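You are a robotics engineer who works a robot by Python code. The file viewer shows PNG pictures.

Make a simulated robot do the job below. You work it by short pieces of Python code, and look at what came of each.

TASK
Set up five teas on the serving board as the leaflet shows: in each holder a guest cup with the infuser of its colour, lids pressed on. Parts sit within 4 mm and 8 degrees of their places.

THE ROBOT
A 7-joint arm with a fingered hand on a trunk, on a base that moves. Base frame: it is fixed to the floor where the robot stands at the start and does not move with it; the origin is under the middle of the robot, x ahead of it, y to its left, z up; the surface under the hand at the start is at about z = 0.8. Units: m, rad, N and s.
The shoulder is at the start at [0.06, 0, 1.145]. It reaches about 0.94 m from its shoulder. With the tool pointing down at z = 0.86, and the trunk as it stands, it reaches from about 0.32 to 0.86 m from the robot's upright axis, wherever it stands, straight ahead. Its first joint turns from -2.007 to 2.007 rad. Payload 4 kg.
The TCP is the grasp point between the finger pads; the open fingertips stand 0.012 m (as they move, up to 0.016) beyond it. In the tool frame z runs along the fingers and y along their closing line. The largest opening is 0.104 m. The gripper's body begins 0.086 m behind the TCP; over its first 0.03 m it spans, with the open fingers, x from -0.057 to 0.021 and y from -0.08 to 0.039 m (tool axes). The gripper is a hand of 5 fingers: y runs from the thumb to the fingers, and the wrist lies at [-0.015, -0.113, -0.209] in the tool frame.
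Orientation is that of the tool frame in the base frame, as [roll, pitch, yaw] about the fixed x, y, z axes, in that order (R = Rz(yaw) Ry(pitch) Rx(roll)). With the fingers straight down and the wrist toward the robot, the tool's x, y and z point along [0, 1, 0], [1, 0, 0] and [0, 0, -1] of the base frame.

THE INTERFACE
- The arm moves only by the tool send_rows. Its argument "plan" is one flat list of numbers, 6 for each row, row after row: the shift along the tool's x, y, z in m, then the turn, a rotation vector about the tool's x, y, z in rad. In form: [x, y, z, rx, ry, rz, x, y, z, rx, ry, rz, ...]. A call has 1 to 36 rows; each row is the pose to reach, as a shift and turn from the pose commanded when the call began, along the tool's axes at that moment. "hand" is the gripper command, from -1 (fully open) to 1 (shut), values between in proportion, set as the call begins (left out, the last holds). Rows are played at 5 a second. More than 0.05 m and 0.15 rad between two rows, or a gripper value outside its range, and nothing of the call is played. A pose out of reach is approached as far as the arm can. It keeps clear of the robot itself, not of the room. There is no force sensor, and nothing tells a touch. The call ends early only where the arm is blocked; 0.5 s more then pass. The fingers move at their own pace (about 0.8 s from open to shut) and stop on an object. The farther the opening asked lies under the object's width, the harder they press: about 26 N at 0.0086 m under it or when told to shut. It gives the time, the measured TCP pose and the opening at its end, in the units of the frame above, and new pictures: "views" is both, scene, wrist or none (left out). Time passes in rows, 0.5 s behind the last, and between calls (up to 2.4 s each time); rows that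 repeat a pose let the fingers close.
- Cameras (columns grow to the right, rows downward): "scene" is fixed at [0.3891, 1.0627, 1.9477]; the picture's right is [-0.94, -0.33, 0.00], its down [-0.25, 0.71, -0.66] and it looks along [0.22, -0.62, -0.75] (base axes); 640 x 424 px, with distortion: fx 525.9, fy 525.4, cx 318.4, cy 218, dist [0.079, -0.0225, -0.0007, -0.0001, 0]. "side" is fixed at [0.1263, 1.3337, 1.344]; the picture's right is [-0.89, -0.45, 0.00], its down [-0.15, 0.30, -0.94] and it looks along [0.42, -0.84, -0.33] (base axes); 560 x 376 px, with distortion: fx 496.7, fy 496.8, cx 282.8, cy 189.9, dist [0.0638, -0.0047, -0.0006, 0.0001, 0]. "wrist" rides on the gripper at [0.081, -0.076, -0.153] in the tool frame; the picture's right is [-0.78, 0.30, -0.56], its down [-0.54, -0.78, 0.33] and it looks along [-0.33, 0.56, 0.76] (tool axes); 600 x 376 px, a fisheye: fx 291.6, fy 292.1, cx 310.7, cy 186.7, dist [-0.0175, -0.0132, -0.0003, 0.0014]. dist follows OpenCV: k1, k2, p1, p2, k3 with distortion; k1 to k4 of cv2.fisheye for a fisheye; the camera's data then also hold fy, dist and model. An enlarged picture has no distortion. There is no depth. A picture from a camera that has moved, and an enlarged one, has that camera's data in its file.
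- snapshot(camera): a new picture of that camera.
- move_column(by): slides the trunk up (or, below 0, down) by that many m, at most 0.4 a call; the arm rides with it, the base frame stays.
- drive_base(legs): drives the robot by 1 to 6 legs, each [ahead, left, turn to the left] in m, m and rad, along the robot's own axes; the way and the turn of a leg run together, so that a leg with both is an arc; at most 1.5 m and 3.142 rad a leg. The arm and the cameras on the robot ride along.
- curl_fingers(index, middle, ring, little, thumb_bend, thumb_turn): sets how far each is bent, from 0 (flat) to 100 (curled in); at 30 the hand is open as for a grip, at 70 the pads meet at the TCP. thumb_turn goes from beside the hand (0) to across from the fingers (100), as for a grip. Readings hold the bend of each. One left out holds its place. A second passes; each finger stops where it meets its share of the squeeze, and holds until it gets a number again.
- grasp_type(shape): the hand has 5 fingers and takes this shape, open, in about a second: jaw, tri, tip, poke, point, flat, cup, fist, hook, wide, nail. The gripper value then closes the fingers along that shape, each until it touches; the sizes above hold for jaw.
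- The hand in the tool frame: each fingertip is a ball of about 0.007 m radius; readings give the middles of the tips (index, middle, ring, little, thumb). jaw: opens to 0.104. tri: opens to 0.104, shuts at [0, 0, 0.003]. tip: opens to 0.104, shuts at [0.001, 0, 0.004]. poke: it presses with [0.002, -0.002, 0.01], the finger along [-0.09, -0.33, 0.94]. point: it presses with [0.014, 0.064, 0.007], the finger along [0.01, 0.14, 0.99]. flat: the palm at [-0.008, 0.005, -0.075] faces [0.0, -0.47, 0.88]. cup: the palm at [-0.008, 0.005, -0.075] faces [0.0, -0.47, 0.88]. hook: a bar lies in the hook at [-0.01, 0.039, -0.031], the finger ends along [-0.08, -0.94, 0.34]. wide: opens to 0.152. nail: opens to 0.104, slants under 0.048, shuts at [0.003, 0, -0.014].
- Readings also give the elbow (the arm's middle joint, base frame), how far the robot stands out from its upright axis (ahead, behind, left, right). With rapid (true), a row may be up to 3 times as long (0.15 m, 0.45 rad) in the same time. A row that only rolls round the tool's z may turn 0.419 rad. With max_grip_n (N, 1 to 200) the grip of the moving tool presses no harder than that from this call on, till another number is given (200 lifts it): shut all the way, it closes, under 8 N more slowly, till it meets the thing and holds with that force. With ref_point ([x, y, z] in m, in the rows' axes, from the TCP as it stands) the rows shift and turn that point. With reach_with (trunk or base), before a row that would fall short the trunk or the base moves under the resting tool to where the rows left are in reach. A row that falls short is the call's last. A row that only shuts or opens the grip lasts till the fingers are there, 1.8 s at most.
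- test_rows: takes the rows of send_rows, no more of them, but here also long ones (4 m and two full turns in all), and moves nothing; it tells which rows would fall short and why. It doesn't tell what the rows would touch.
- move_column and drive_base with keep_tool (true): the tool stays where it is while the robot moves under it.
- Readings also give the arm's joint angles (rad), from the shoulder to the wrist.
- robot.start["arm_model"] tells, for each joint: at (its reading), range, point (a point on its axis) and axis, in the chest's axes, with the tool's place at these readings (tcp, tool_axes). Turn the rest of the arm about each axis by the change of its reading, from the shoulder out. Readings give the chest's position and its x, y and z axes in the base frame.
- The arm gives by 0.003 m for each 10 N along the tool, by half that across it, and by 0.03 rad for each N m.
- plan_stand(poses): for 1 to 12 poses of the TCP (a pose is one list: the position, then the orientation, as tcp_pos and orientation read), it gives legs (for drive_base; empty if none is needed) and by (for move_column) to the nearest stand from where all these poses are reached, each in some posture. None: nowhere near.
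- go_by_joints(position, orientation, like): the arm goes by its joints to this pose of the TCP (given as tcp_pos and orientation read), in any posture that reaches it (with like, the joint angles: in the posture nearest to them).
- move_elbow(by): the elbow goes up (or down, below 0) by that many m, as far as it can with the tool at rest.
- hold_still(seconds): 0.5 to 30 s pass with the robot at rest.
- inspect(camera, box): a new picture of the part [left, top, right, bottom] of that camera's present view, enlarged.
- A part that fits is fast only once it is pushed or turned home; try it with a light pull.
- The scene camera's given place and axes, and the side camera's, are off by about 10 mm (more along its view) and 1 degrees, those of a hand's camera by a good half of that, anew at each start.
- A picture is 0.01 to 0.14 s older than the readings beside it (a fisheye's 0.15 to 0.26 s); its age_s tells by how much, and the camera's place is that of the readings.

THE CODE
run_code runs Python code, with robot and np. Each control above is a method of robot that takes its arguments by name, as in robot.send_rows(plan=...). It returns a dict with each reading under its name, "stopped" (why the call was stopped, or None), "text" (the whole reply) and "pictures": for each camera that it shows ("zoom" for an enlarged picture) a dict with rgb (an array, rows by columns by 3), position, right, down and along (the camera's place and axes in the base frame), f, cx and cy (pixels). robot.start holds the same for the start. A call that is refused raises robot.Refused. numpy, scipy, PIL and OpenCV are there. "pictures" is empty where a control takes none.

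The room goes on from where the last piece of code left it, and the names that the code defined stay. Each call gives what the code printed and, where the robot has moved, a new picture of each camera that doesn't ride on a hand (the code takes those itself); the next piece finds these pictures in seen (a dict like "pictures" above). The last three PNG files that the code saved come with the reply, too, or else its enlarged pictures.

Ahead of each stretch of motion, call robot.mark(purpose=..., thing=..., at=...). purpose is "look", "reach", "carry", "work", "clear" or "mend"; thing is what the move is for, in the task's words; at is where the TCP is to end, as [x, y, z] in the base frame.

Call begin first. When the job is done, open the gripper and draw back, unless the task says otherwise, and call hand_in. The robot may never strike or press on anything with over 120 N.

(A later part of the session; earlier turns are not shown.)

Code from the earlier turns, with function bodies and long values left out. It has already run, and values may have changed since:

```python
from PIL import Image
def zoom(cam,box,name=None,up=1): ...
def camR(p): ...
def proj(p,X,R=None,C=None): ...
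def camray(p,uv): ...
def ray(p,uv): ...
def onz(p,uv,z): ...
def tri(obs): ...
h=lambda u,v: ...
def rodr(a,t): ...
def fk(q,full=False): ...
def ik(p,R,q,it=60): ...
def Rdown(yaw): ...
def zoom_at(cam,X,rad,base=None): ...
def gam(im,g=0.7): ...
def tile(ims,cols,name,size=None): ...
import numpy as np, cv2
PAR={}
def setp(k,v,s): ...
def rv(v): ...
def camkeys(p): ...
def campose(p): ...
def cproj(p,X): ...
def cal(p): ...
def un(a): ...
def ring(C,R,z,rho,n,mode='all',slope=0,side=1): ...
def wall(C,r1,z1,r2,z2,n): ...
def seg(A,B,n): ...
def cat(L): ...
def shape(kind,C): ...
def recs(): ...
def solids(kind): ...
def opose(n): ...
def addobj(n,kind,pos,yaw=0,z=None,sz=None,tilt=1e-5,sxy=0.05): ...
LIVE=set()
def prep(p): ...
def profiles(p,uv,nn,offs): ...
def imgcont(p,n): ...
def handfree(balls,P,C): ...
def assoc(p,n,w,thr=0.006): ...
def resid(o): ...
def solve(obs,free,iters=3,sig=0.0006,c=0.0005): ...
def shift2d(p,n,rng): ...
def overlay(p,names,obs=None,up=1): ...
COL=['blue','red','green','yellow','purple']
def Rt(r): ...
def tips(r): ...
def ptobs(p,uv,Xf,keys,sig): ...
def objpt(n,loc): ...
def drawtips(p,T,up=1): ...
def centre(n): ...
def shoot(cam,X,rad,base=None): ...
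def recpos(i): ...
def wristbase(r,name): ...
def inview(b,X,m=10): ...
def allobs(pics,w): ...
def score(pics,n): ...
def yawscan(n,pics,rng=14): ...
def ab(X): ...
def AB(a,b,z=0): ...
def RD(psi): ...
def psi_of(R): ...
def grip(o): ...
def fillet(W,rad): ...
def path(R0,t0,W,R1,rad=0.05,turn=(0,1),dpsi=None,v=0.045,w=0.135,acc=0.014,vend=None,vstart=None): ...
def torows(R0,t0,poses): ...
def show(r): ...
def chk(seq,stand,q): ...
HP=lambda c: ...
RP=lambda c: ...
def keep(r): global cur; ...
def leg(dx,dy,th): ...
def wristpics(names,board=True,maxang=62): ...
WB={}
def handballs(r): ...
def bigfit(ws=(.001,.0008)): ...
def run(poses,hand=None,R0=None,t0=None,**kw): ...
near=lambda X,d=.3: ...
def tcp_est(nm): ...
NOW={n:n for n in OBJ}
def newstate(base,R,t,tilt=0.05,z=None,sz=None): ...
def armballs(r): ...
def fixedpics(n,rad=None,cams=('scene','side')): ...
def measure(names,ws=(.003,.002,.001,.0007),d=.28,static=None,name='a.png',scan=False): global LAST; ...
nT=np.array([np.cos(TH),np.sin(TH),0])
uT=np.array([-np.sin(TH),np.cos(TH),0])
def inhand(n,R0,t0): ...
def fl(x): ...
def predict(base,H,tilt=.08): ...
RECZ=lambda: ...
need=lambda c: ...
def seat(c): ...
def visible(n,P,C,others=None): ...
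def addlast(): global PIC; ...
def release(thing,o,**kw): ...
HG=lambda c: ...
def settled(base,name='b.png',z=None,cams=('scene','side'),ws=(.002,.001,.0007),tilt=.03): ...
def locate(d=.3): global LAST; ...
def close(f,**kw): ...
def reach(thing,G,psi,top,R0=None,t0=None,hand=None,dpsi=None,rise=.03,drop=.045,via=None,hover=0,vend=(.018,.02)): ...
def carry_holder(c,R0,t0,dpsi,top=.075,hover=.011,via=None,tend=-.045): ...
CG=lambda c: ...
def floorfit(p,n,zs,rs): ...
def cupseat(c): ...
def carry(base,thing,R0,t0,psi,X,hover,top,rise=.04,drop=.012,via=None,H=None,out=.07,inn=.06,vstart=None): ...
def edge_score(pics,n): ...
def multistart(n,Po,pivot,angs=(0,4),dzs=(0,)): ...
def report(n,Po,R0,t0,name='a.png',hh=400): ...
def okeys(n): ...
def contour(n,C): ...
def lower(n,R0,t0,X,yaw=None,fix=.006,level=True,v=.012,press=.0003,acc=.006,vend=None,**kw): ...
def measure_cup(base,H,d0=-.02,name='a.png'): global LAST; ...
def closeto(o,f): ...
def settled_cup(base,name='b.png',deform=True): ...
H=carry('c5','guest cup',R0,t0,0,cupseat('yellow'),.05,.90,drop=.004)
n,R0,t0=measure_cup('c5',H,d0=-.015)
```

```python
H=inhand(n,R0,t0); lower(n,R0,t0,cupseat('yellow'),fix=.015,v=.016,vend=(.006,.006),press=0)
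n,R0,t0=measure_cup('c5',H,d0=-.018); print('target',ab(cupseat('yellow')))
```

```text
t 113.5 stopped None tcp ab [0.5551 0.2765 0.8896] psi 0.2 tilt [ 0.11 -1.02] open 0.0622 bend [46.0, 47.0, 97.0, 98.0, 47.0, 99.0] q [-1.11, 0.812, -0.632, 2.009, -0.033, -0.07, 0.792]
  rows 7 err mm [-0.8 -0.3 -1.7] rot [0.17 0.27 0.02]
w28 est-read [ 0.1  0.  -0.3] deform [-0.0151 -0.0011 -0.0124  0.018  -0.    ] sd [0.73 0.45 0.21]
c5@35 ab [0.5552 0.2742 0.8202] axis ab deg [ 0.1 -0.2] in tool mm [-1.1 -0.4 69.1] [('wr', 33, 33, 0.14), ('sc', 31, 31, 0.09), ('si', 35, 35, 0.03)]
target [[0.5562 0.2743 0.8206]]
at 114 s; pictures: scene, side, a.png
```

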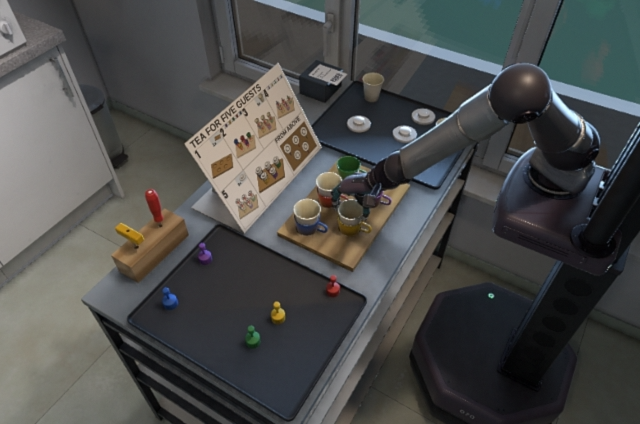

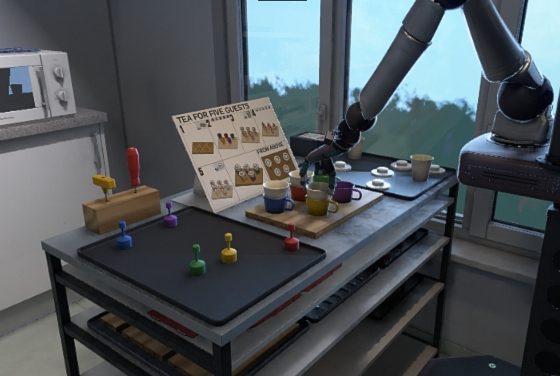

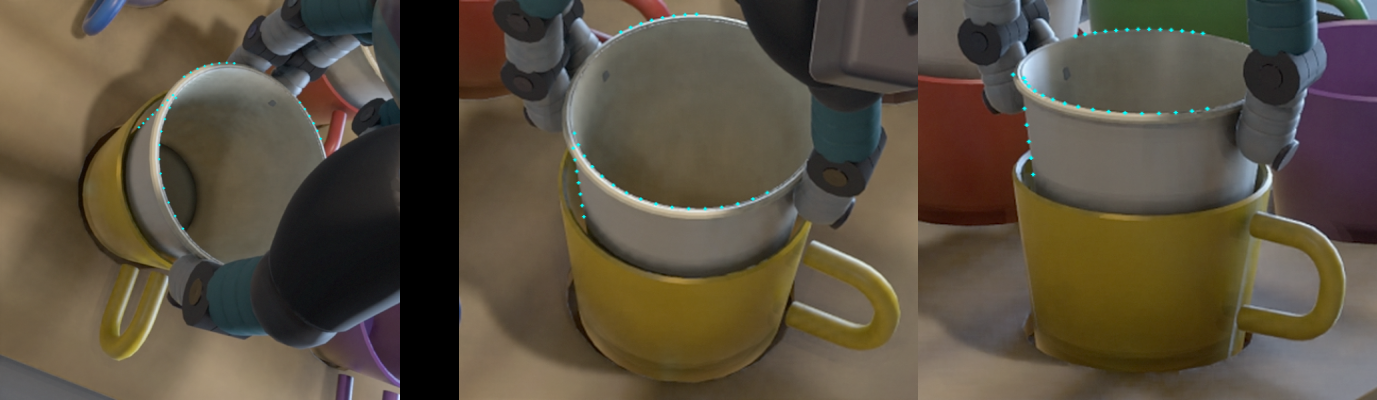

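```python
release('guest cup',.094)
G=CG('c3')+[0,0,.001]; reach('guest cup',G,-26,.95,R0,t0,rise=.03,drop=.03)
assert np.linalg.norm(Rt(cur)[1]-G)<.006
closeto(.0625,2)
```

```text
t 114.8 stopped None tcp ab [0.5551 0.2764 0.8892] psi 0.2 tilt [ 0. -1.] open 0.0955 bend [33.0, 34.0, 95.0, 96.0, 33.0, 98.0] q [-1.11, 0.812, -0.632, 2.011, -0.033, -0.07, 0.792]
t 120.0 stopped None tcp ab [ 0.7851 -0.306   0.8784] psi -26.2 tilt [-0.03 -0.27] open 0.0955 bend [33.0, 34.0, 95.0, 96.0, 33.0, 98.0] q [0.681, 1.243, 0.321, 0.874, -0.45, 0.419, 0.145]
  rows 20 err mm [-1.3 -1.   1. ] rot [-0.27  0.02 -0.18]
t 121.2 stopped None tcp ab [ 0.785  -0.3065  0.8815] psi -26.2 tilt [-0.12 -0.2 ] open 0.0655 bend [44.0, 44.0, 97.0, 98.0, 45.0, 99.0] q [0.679, 1.243, 0.321, 0.874, -0.45, 0.422, 0.145]
  tips [[0.0092, 0.0413, 0.0046], [-0.0089, 0.0402, 0.0038], [0.0001, -0.0405, 0.0029]]
at 121 s; pictures: scene, side
```

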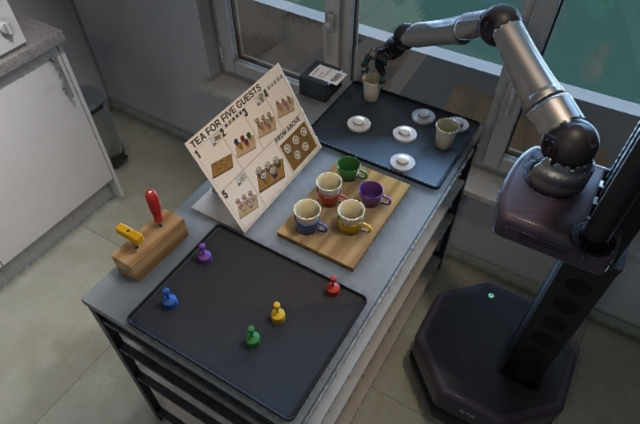

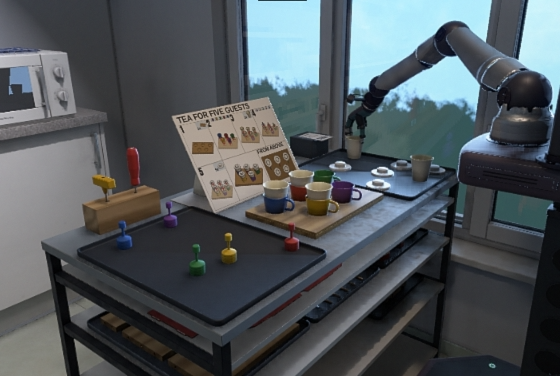

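```python
settled_cup('c5',None); print(ab(cupseat('yellow')))
H=inhand('c3',*Rt(cur)); n,R0,t0=measure_cup('c3',H,d0=-.005); print(ab(opose('c3')[1]))
```

```text
deform [-0.0003 -0.     -0.0014  0.0005 -0.    ] [0.0035 0.001  0.0044 0.0042 0.0001]
c5@36 ab [0.5552 0.2743 0.8203] axis ab deg [ 0.1 -0.1] in tool mm [ 420.  -462.5   59.3] [('sc', 72, 73, 0.04), ('si', 70, 70, 0.05)]
[[0.5562 0.2743 0.8206]]
w29 est-read [ 0.1  2.3 -1.6] deform [-0.0042  0.0002 -0.0039  0.0064 -0.    ] sd [0.16 0.34 0.19]
c3@37 ab [ 0.7874 -0.3028  0.8076] axis ab deg [-0.7 -1.3] in tool mm [ 2.6  1.7 72.3] [('wr', 62, 62, 0.04), ('sc', 65, 65, 0.06), ('si', 74, 74, 0.12)]
[[ 0.7862 -0.3047  0.8063]]
at 121 s; pictures: a.png
```

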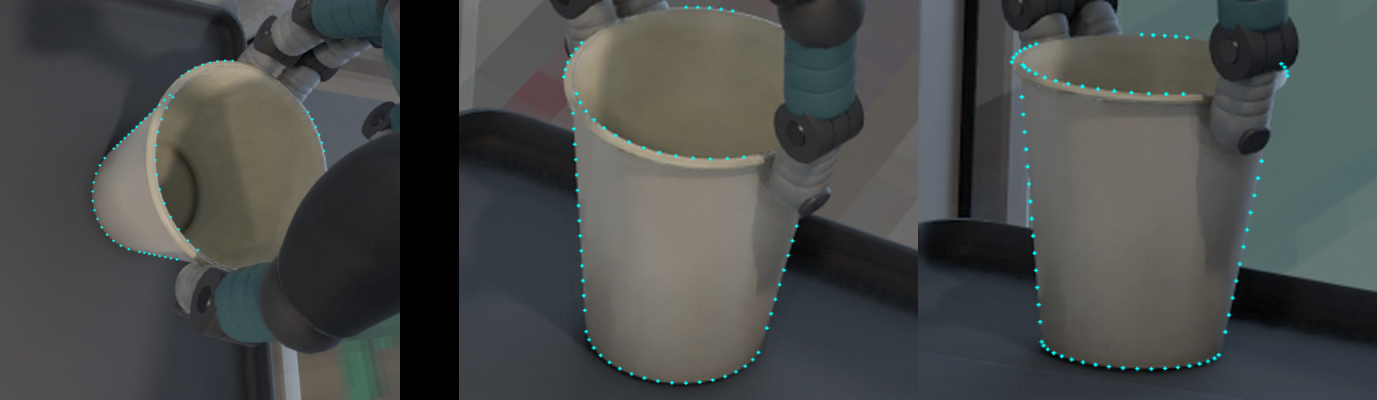

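```python
H=carry('c3','guest cup',R0,t0,-10,cupseat('green'),.05,.895,drop=.004,rise=.03)
```

```text
t 125.4 stopped None tcp ab [0.6611 0.0906 0.9429] psi -10.1 tilt [ 0.13 -0.24] open 0.0633 bend [45.0, 45.0, 97.0, 98.0, 46.0, 99.0] q [-0.344, 0.646, -0.318, 1.869, -0.398, 0.03, 0.728]
  rows 15 err mm [ 2.8 -3.   0.1] rot [-0.24 -0.13 -0.14]
at 125 s; pictures: scene, side
```

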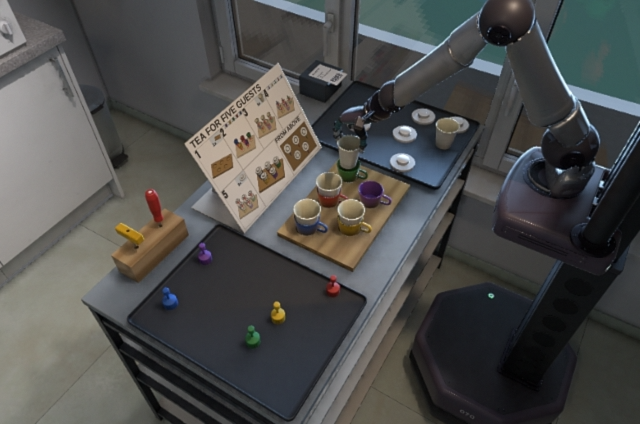

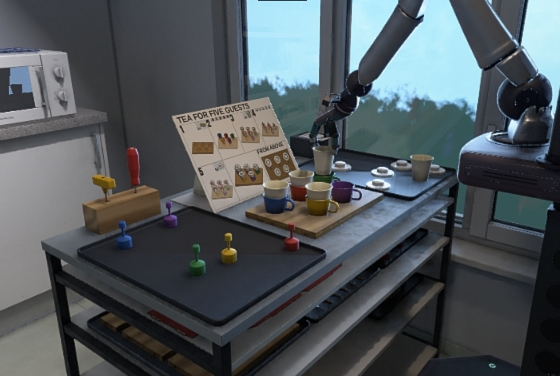

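```python
n,R0,t0=measure_cup('c3',H,d0=-.015); print('target',ab(cupseat('green')))
```

```text
w30 est-read [-0.4  2.2 -0.5] deform [-0.0216 -0.0039 -0.0126  0.0215 -0.    ] sd [0.18 0.31 0.16]
c3@38 ab [0.6625 0.0955 0.8695] axis ab deg [-0.3 -2.1] in tool mm [ 3.2  1.6 73. ] [('wr', 51, 55, 0.1), ('sc', 58, 58, 0.17), ('si', 67, 67, 0.12)]
target [[0.6598 0.0952 0.8206]]
at 125 s; pictures: a.png
```

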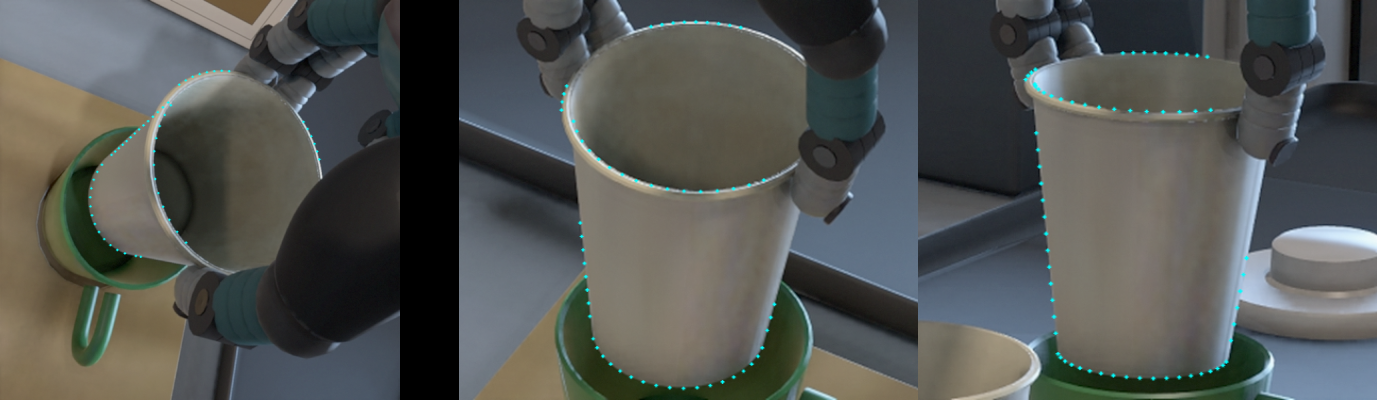

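```python
H=inhand(n,R0,t0); lower(n,R0,t0,cupseat('green'),fix=.015,v=.016,vend=(.006,.006),press=0)
n,R0,t0=measure_cup('c3',H,d0=-.02); print('target',ab(cupseat('green')))
```

```text
t 127.1 stopped None tcp ab [0.6564 0.0935 0.8936] psi -10.1 tilt [-0.45 -2.11] open 0.0633 bend [45.0, 45.0, 97.0, 98.0, 46.0, 99.0] q [-0.464, 0.794, -0.438, 1.869, -0.344, -0.077, 0.768]
  rows 6 err mm [-1.8 -1.3  0. ] rot [-0.03 -0.15 -0.06]
w31 est-read [0.7 1.2 0.7] deform [-0.011  -0.0003 -0.0133  0.0338 -0.    ] sd [0.73 0.52 0.23]
c3@39 ab [0.6593 0.0942 0.8198] axis ab deg [-0.3 -0.2] in tool mm [ 2.6  2.2 74.5] [('wr', 35, 36, 0.22), ('sc', 28, 29, 0.28), ('si', 32, 32, 0.1)]
target [[0.6598 0.0952 0.8206]]
at 127 s; pictures: scene, side, a.png
```

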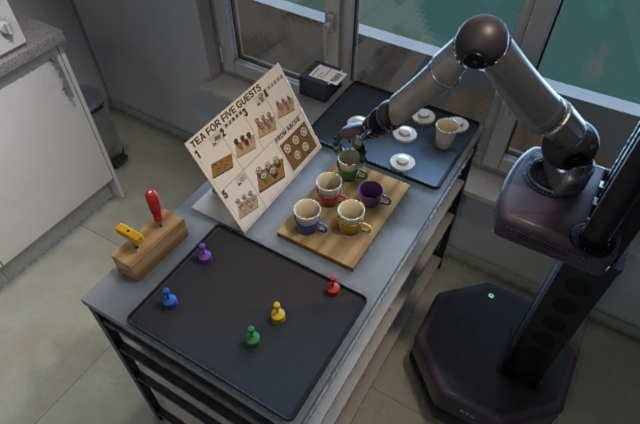

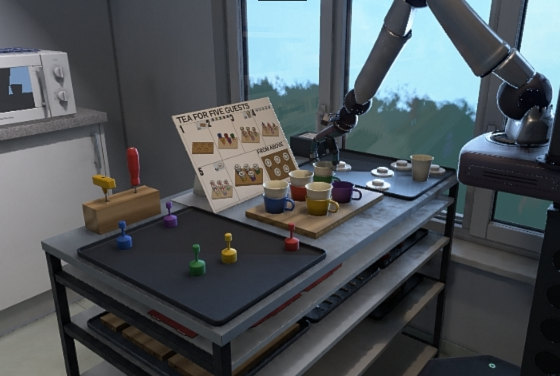

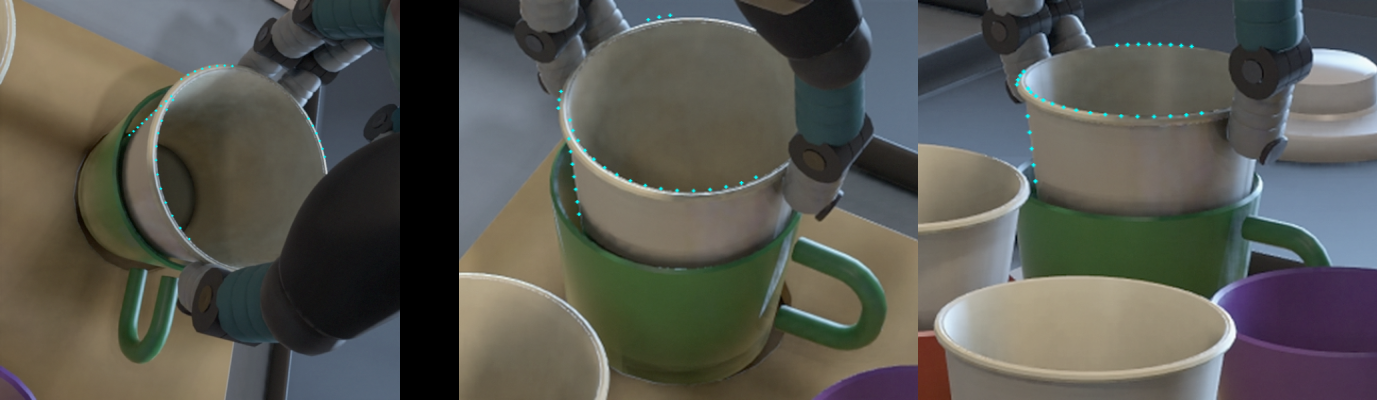

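```python
release('guest cup',.094)
G=CG('c4'); reach('guest cup',G,-22,.945,R0,t0,rise=.03,drop=.03)
assert np.linalg.norm(Rt(cur)[1]-G)<.006
closeto(.0625,2)
```

```text
t 128.3 stopped None tcp ab [0.6563 0.0936 0.8934] psi -10.1 tilt [-0.45 -2.11] open 0.0962 bend [34.0, 34.0, 95.0, 96.0, 33.0, 98.0] q [-0.466, 0.794, -0.438, 1.869, -0.344, -0.077, 0.768]
t 132.2 stopped None tcp ab [ 0.4722 -0.2016  0.8751] psi -22.1 tilt [-0.16  0.04] open 0.096 bend [34.0, 34.0, 95.0, 96.0, 33.0, 98.0] q [0.494, 0.707, -0.332, 2.162, -0.862, -0.515, 0.637]
  rows 14 err mm [ 0.2  0.4 -1.3] rot [ 0.04  0.16 -0.12]
t 133.6 stopped None tcp ab [ 0.4723 -0.2014  0.875 ] psi -22.1 tilt [-0.16  0.04] open 0.0658 bend [44.0, 46.0, 97.0, 98.0, 45.0, 99.0] q [0.494, 0.707, -0.332, 2.162, -0.862, -0.515, 0.637]
  tips [[0.0089, 0.0402, 0.0039], [-0.0088, 0.0386, 0.0042], [-0.0007, -0.0411, 0.0026]]
at 134 s; pictures: scene, side
```

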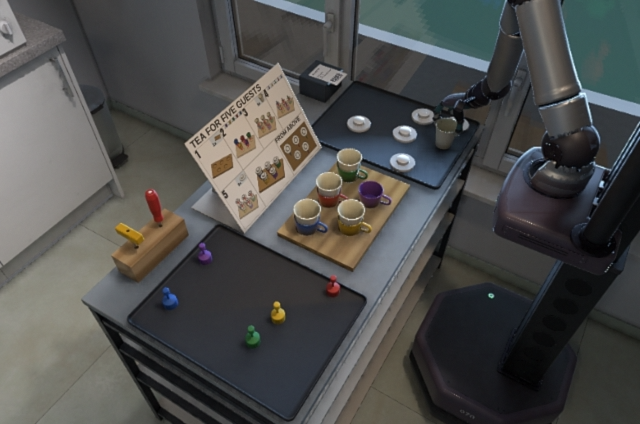

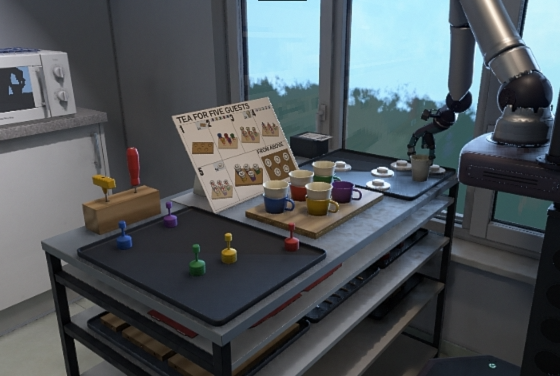

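```python
settled_cup('c3',None); print(ab(cupseat('green')))
H=inhand('c4',*Rt(cur)); n,R0,t0=measure_cup('c4',H,d0=-.005); print(ab(opose('c4')[1]))
```

```text
deform [ 0.0004 -0.     -0.003   0.0007 -0.    ] [0.004  0.001  0.0049 0.0049 0.0001]
c3@40 ab [0.6595 0.0955 0.8202] axis ab deg [ 0.  -0.1] in tool mm [345.6  61.7  54.3] [('sc', 71, 72, 0.03), ('si', 68, 68, 0.04)]
[[0.6598 0.0952 0.8206]]
w32 est-read [ 0.4  0.8 -0.4] deform [-0.0039 -0.0014 -0.0001  0.0062 -0.    ] sd [0.16 0.31 0.17]
c4@41 ab [ 0.4724 -0.2018  0.8064] axis ab deg [ 0.5 -0.2] in tool mm [-1.3  0.4 68.2] [('wr', 57, 58, 0.08), ('sc', 60, 60, 0.12), ('si', 70, 70, 0.11)]
[[ 0.4721 -0.202   0.8063]]
at 134 s; pictures: a.png
```

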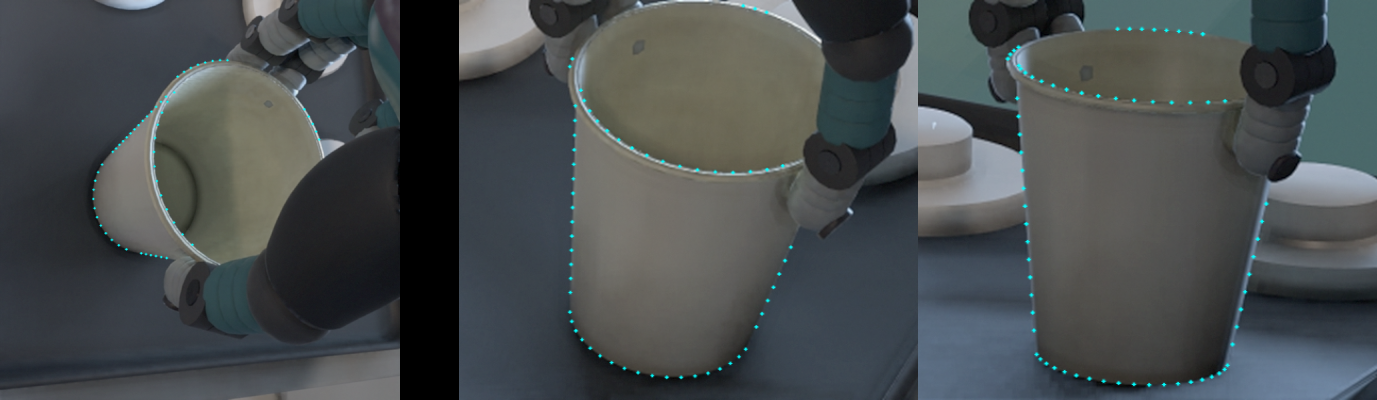

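```python
H=carry('c4','guest cup',R0,t0,0,cupseat('purple'),.05,.897,drop=.004,rise=.03)
```

```text
t 137.9 stopped None tcp ab [0.5574 0.1569 0.9379] psi 0.2 tilt [-0.   -0.18] open 0.063 bend [45.0, 47.0, 97.0, 98.0, 46.0, 99.0] q [-0.688, 0.524, -0.487, 2.183, -0.241, -0.138, 0.588]
  rows 14 err mm [ 2.3  0.1 -0.9] rot [-0.18  0.    0.17]
at 138 s; pictures: scene, side
```

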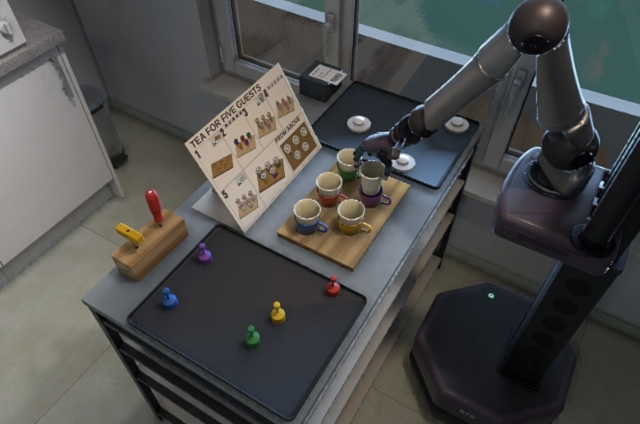

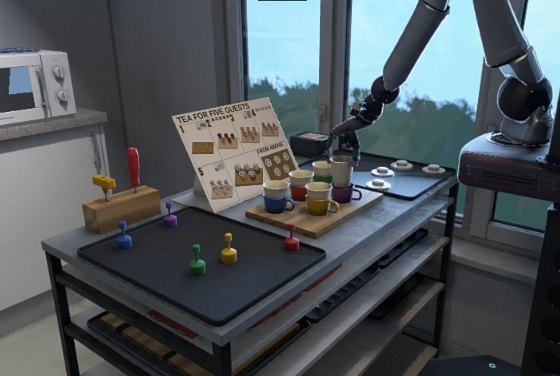

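```python
n,R0,t0=measure_cup('c4',H,d0=-.015); print('target',ab(cupseat('purple')))
```

```text
w33 est-read [-0.9  0.5 -0.8] deform [-0.0277 -0.0018  0.0011  0.0229  0.    ] sd [0.2  0.28 0.15]
c4@42 ab [0.5563 0.1546 0.8698] axis ab deg [0.2 1.5] in tool mm [-2.5 -0.1 67.4] [('wr', 50, 50, 0.16), ('sc', 52, 52, 0.11), ('si', 69, 69, 0.1)]
target [[0.5556 0.1551 0.8206]]
at 138 s; pictures: a.png
```

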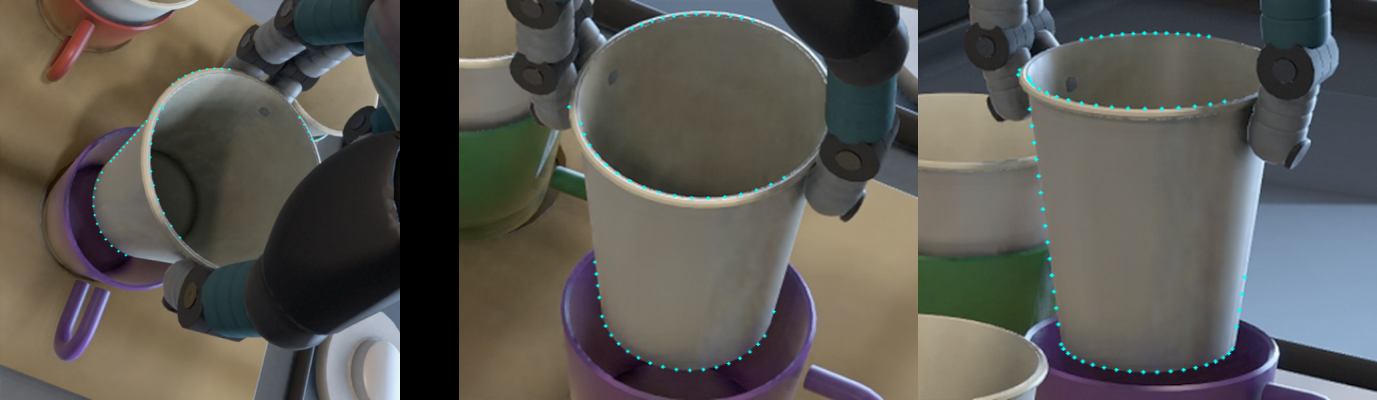

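```python
H=inhand(n,R0,t0); lower(n,R0,t0,cupseat('purple'),fix=.015,v=.016,vend=(.006,.006),press=0)
n,R0,t0=measure_cup('c4',H,d0=-.025); print('target',ab(cupseat('purple')))
```

```text
t 139.6 stopped None tcp ab [0.5532 0.1552 0.8904] psi 0.1 tilt [0.4  1.15] open 0.063 bend [45.0, 47.0, 96.0, 98.0, 46.0, 99.0] q [-0.67, 0.686, -0.476, 2.192, -0.251, -0.316, 0.663]
  rows 6 err mm [-2.4 -0.3  2.4] rot [-0.11  0.04 -0.11]
w34 est-read [-0.7  0.4 -0.4] deform [-0.028   0.0007 -0.0028  0.0175  0.    ] sd [0.77 0.39 0.23]
c4@43 ab [0.5533 0.1553 0.8216] axis ab deg [-0.1 -0.6] in tool mm [-1.6  0.6 68.4] [('wr', 35, 35, 0.09), ('sc', 30, 30, 0.13), ('si', 30, 31, 0.13)]
target [[0.5556 0.1551 0.8206]]
at 140 s; pictures: scene, side, a.png
```

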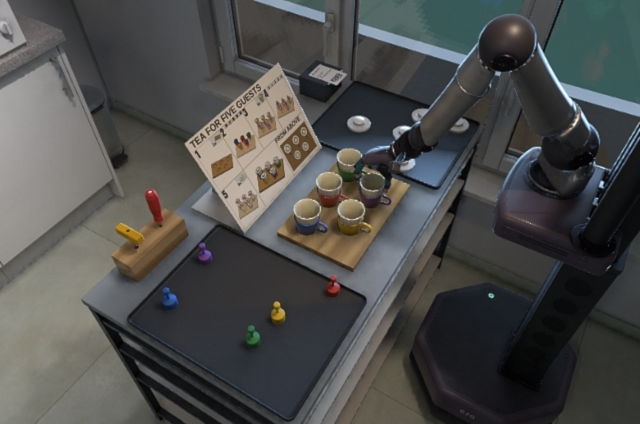

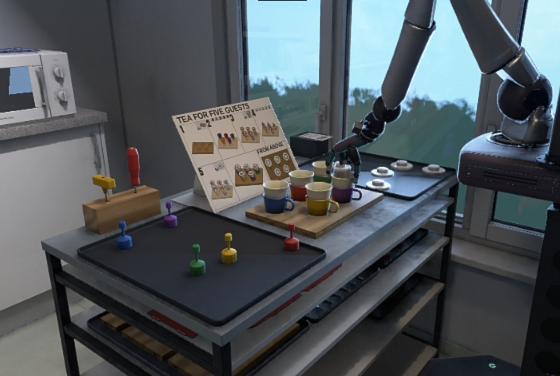

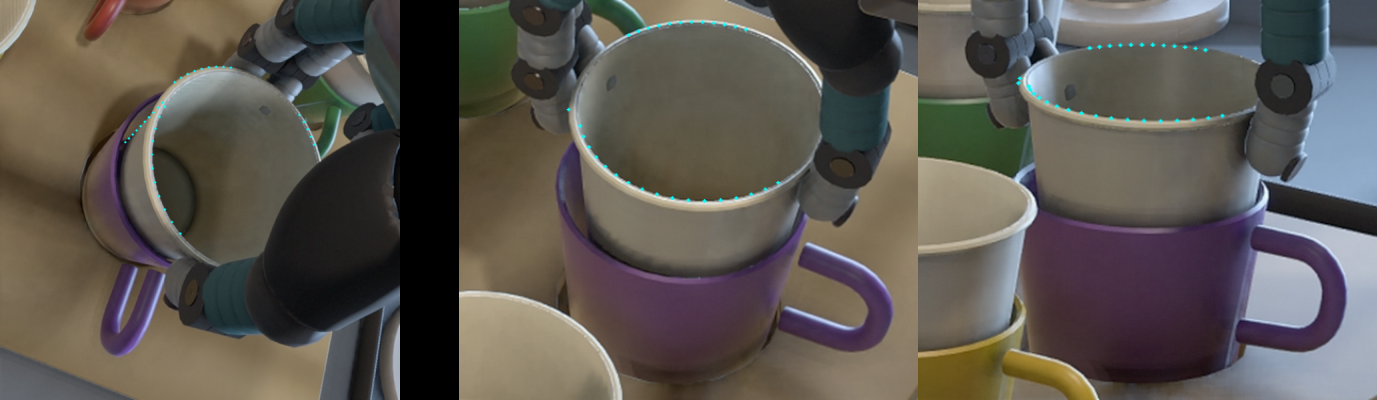

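```python
t1=t0+.002*nT+[0,0,-.0013]; run([(R0,t1)],R0=R0,t0=t0); t0=t1
release('guest cup',.094)
IG=lambda c:opose(NOW['i_'+c])[1]+[0,0,PAR['s_inf'][4]-.0025]
G=IG('red'); robot.mark(purpose='reach',thing='red infuser',at=fl(G))
t1=G-.365*uT; t1[2]=.94
run(path(R0,t0,[[t0[0],t0[1],.935],t1],RD(25),rad=[(.018,.04)],turn=(.03,1)),R0=R0,t0=t0)
r=keep(robot.drive_base(legs=[[-.003,.365,0]])); print(r['robot x, y, heading'],ab(np.array(r['chest position'])))
R0,t0=Rt(cur); run(path(R0,t0,[G+[0,0,.022]],RD(25),v=.025,acc=.008),hand=grip(.036)); print(cur['fingertips'])
```

```text
t 140.2 stopped None tcp ab [0.556  0.1548 0.8904] psi 0.1 tilt [0.4  1.15] open 0.0632 bend [45.0, 47.0, 96.0, 98.0, 46.0, 99.0] q [-0.661, 0.689, -0.471, 2.183, -0.255, -0.312, 0.665]
  rows 1 err mm [ 1.4 -1.   1.7] rot [ 0.04  0.05 -0.12]
t 141.4 stopped None tcp ab [0.556  0.155  0.8905] psi 0.1 tilt [0.4  1.15] open 0.0965 bend [33.0, 34.0, 95.0, 96.0, 33.0, 97.0] q [-0.661, 0.689, -0.471, 2.183, -0.255, -0.312, 0.665]
t 143.6 stopped None tcp ab [0.496  0.1076 0.941 ] psi 24.6 tilt [-0.02  0.23] open 0.0965 bend [33.0, 34.0, 95.0, 96.0, 33.0, 97.0] q [-0.096, 0.382, -0.157, 2.36, -1.047, -0.382, 0.665]
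  rows 8 err mm [ 0.6 -1.2  1. ] rot [ 0.23  0.02 -0.36]
t 146.3 stopped None tcp ab [0.4898 0.4702 0.9402] psi 24.6 tilt [-0.14  0.2 ] open 0.0965 bend [33.0, 34.0, 95.0, 96.0, 33.0, 97.0] q [-0.098, 0.384, -0.157, 2.358, -1.045, -0.382, 0.661]
[0.1498, 0.3955, -0.204] [[0.0649 0.419  1.1467]]
t 147.8 stopped None tcp ab [0.4954 0.4746 0.8929] psi 25.0 tilt [ 0.23 -0.07] open 0.0375 bend [57.0, 57.0, 96.0, 97.0, 55.0, 100.0] q [-0.18, 0.581, -0.23, 2.334, -0.789, -0.525, 0.431]
  rows 5 err mm [0.4 0.9 0.3] rot [-0.07 -0.23  0.04]
[[0.0089, 0.0238, 0.0031], [-0.0091, 0.0241, 0.0025], [-0.0248, -0.0072, -0.0569], [-0.0361, -0.0073, -0.0629], [0.0003, -0.0262, 0.0032]]
at 148 s; pictures: scene, side
```

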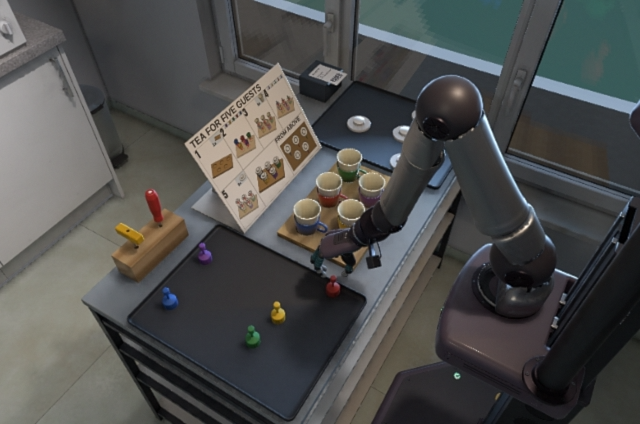

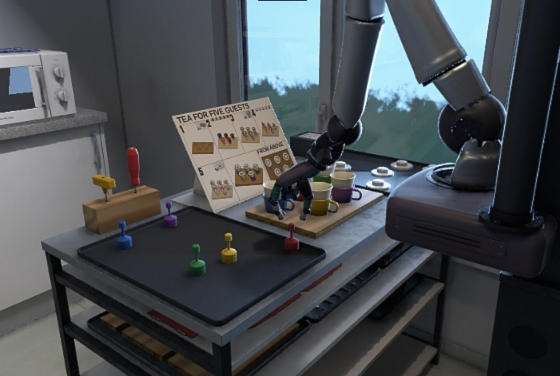

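```python
CUP={'blue':'c2','red':'c1','green':'c3','yellow':'c5','purple':'c4'}
for c in COL: settled_cup(CUP[c],None,False); print('   ',c,ab(seat(c)))
R0,t0=locate(); print(ab(IG('red')))
T=tips(cur); a=shoot('side',t0+[0,0,.005],.05); b=shoot('scene',t0,.05); c_=shoot('wrist',t0+[0,0,-.02],.06,WB[LAST['nm']][0])
tile([drawtips(p,T) for p in (a,b,c_)],3,'a.png')
```

```text
c2@44 ab [0.6569 0.3337 0.8203] axis ab deg [ 0.1 -0. ] in tool mm [-195.9   86.4   73.3] [('sc', 70, 71, 0.05), ('si', 29, 29, 0.03)]
    blue [[0.6586 0.3344 0.8165]]
c1@45 ab [0.661  0.2108 0.8172] axis ab deg [-0.   0.1] in tool mm [-309.    38.1   76.5] [('sc', 73, 74, 0.04)]
    red [[0.6586 0.2147 0.8165]]
c3@46 ab [0.6603 0.0937 0.8187] axis ab deg [-0.1  0.1] in tool mm [-414.8  -12.    75. ] [('sc', 72, 72, 0.03)]
    green [[0.6586 0.0951 0.8165]]
c5@47 ab [0.5552 0.2741 0.8202] axis ab deg [0.1 0. ] in tool mm [-206.8  -30.9   73. ] [('sc', 59, 59, 0.03), ('si', 48, 48, 0.03)]
    yellow [[0.556  0.2746 0.8165]]
c4@48 ab [0.5553 0.1536 0.8202] axis ab deg [ 0.1 -0. ] in tool mm [-316.1  -81.8   73. ] [('sc', 47, 48, 0.03), ('si', 57, 57, 0.04)]
    purple [[0.556  0.1549 0.8165]]
w35 [ 0.0004 -0.0001 -0.0015 -0.0002 -0.0008 -0.0009] tcp est [0.4941 0.4735 0.8922] est-read mm [-1.5 -0.8 -0.7] [('i_red', 75, 0.08), ('i_yellow', 83, 0.07), ('h_yellow@22', 62, 0.14), ('i_green', 84, 0.08), ('board', 34, 0.13)]
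[[0.4951 0.4736 0.8706]]
at 148 s; pictures: a.png
```

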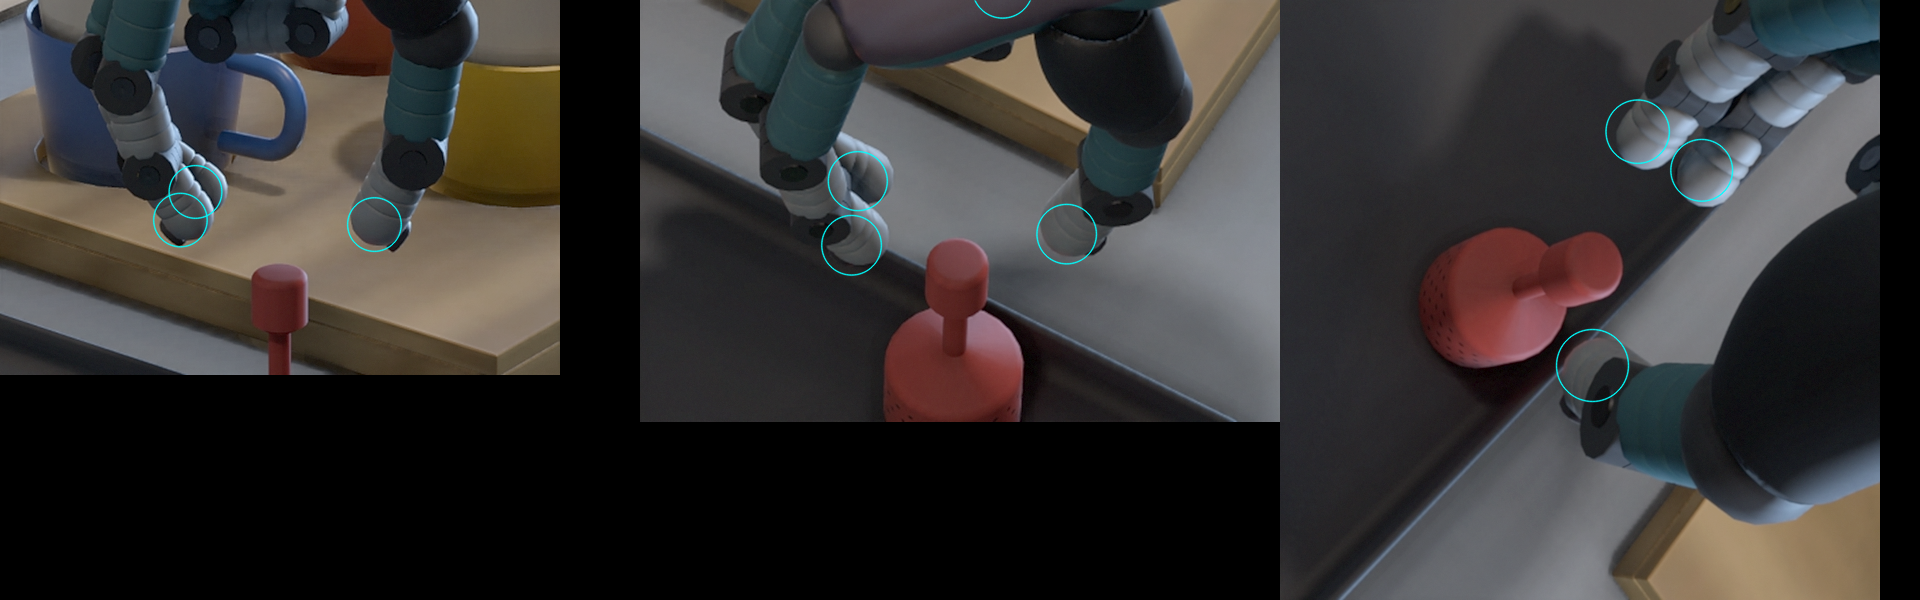

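```python
for base,old in (('c1','c1@32'),('c3','c3@40')):
    LIVE.discard(NOW[base]); NOW[base]=old; LIVE.add(old)
def settled_cup(base,name='b.png',deform=False):
    R,t=opose(NOW[base]); t[2]=.8203; n=newstate(base,R,t,tilt=.003,sz=.0002); Po=fixedpics(n)
    for w in (.002,.001,.0007):
        O=allobs(Po,w)
        if O: s=solve(O,[n],2,c=w/3)
    report(n,Po,*Rt(cur),name)
r=keep(robot.grasp_type(shape='tip')); print(r['fingertips'])
G=IG('red')+[0,0,.001]
run(path(R0,t0,[G],RD(25),v=.008,acc=.005),hand=grip(.032),R0=R0,t0=t0); print(cur['fingertips'])
```

```text
t 148.7 stopped None tcp ab [0.4954 0.4746 0.8931] psi 25.0 tilt [ 0.23 -0.07] open 0.0965 bend [31.0, 92.0, 95.0, 96.0, 32.0, 97.0] q [-0.18, 0.579, -0.229, 2.334, -0.791, -0.524, 0.433]
[[0.0015, 0.0577, 0.0031], [-0.009, -0.0031, -0.0454], [-0.0259, -0.0066, -0.0547], [-0.0371, -0.0082, -0.0616], [0.0, -0.0575, 0.0018]]
t 150.4 stopped None tcp ab [0.4955 0.4742 0.8722] psi 25.0 tilt [ 0.23 -0.07] open 0.0338 bend [56.0, 93.0, 95.0, 96.0, 56.0, 100.0] q [-0.195, 0.665, -0.243, 2.316, -0.724, -0.583, 0.379]
  rows 5 err mm [0.4 0.4 0.6] rot [-0.07 -0.23  0.04]
[[0.0001, 0.0247, 0.0035], [-0.0095, -0.0039, -0.0481], [-0.0243, -0.0067, -0.056], [-0.0362, -0.0088, -0.0618], [0.0003, -0.027, 0.0035]]
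at 150 s; pictures: scene, side
```

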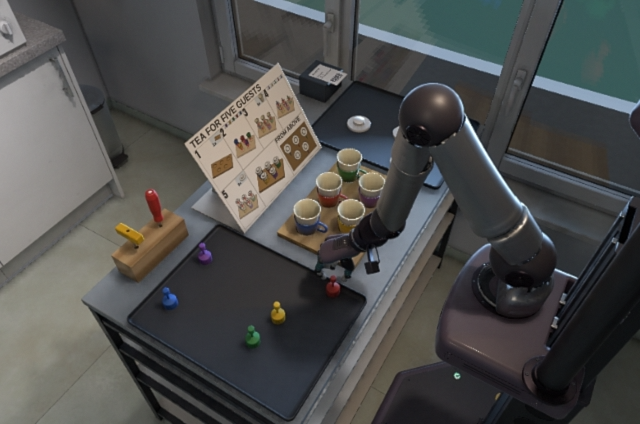

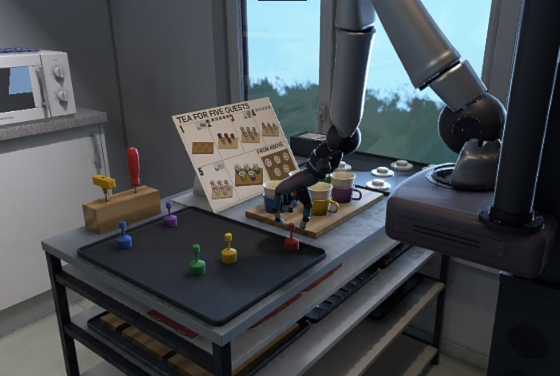

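```python
R0,t0=locate(); X=IG('red'); print('knob in tool mm',(R0.T@(X-t0)*1e3).round(1))
T=np.array(cur['fingertips'])@R0.T+t0; a=shoot('side',t0+[0,0,.005],.045); b=shoot('scene',t0,.045); c_=shoot('wrist',t0+[0,0,-.005],.045,WB[LAST['nm']][0])
tile([drawtips(p,T) for p in (a,b,c_)],3,'a.png')
```

```text
w36 [ 0.0007  0.0005  0.0002  0.0019 -0.001  -0.0007] tcp est [0.4954 0.4736 0.8711] est-read mm [-0.2 -0.5 -1.1] [('i_red', 71, 0.08), ('i_yellow', 84, 0.08), ('h_yellow@22', 35, 0.27), ('i_green', 83, 0.07), ('board', 28, 0.2)]
knob in tool mm [ 0.1 -0.2  0.5]
at 150 s; pictures: a.png
```

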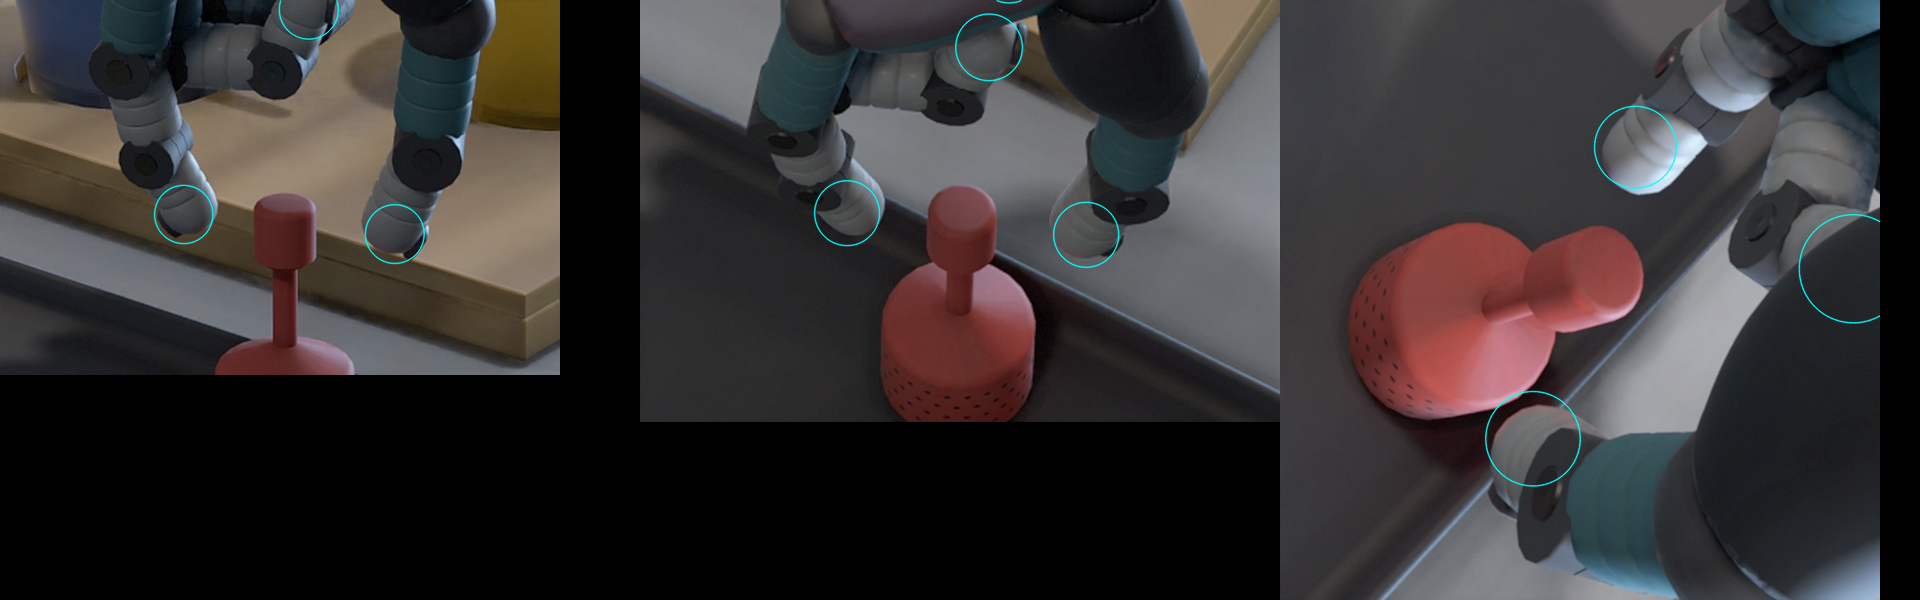

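```python
close(5)
```

```text
t 151.9 stopped None tcp ab [0.4956 0.4742 0.8721] psi 25.0 tilt [ 0.23 -0.07] open 0.0083 bend [66.0, 95.0, 97.0, 98.0, 65.0, 100.0] q [-0.195, 0.665, -0.243, 2.316, -0.724, -0.583, 0.379]
  tips [[0.0, 0.0109, 0.0034], [-0.0092, -0.0039, -0.0496], [0.0003, -0.0147, 0.0031]]
at 152 s; pictures: scene, side
```

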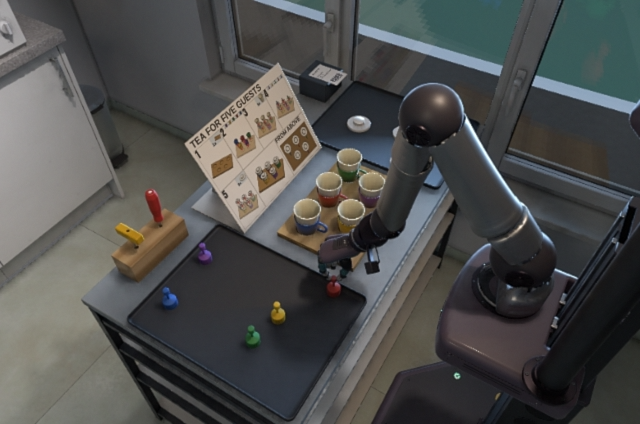

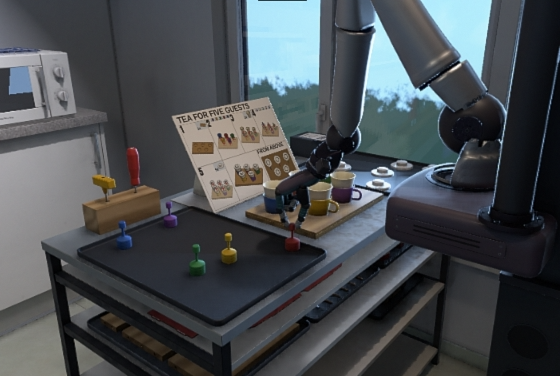

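```python
n=newstate('i_red',*opose('i_red'),tilt=.1); R0,t0=measure([n])
a=shoot('side',t0+[0,0,.008],.035); im=gam(a['rgb']).copy(); R,t=opose(n)
ph=np.linspace(0,2*np.pi,60); P=t+np.c_[.034*np.cos(ph),.034*np.sin(ph),0*ph+.073]
for u in cproj(a,P): cv2.circle(im,(int(u[0]),int(u[1])),1,(0,255,255),-1)
Image.fromarray(cv2.resize(im,None,fx=1.6,fy=1.6)).save('b.png')
```

```text
w37 pose corr [ 0.0009  0.0006  0.0001  0.0011 -0.0011 -0.0007] tcp est-read mm [-0.3 -0.6 -0.9]
i_red@49 ab [0.4936 0.4729 0.8071] yaw 12.1 axis ab deg [-0.3  0.2] in tool mm [ 0.3 -2.1 64.1] sd [0.16 0.25 0.21] [('wr', 45, 45, 0.15), ('sc', 57, 60, 0.16), ('si', 62, 65, 0.12)]
at 152 s; pictures: a.png, b.png
```

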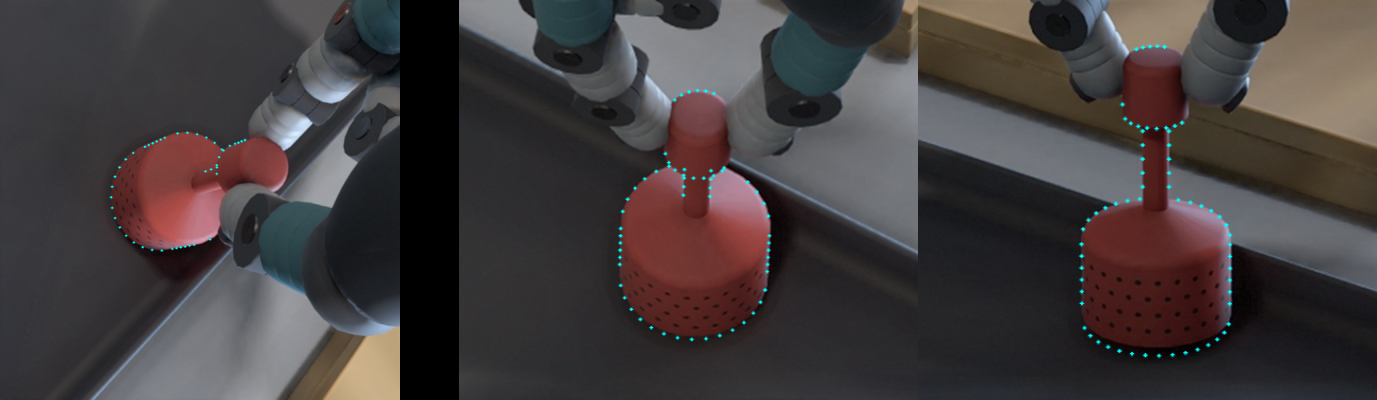

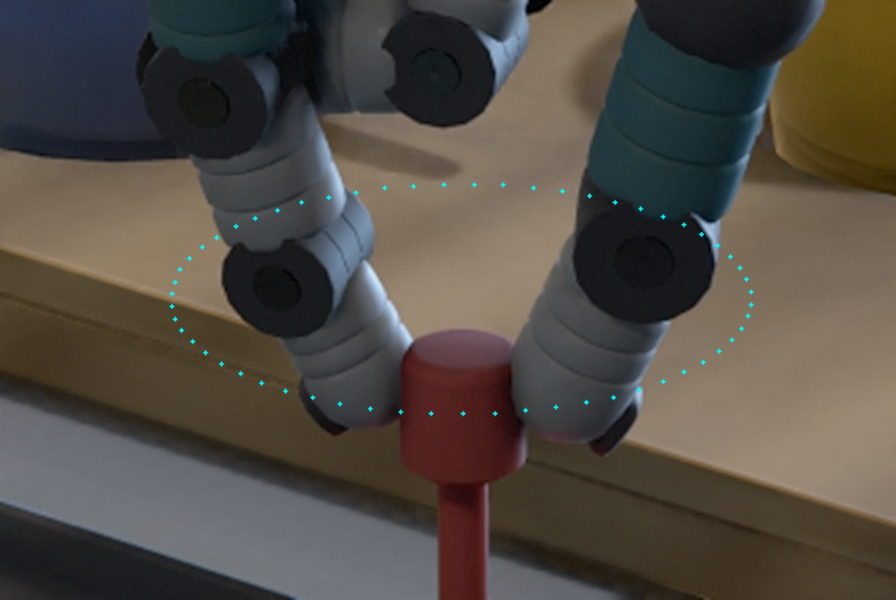

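```python
CFL=[.003]
def infseat(c):
    X=opose(NOW[CUP[c]])[1].copy(); S=seat(c); X[:2]=X[:2]+.4*(S[:2]-X[:2]); X[2]=.8203+CFL[0]; return X
H=carry('i_red','red infuser',R0,t0,0,infseat('red'),.079,.922,rise=.06,drop=.003,inn=.04)
```

```text
t 155.5 stopped None tcp ab [0.6603 0.2122 0.9664] psi -0.1 tilt [-0.45 -0.02] open 0.0065 bend [66.0, 100.0, 100.0, 100.0, 65.0, 100.0] q [0.251, 0.71, -0.332, 1.641, -1.929, -0.499, 1.691]
  rows 13 err mm [-1.2 -1.5  0. ] rot [-0.02  0.45 -0.06]
at 156 s; pictures: scene, side
```

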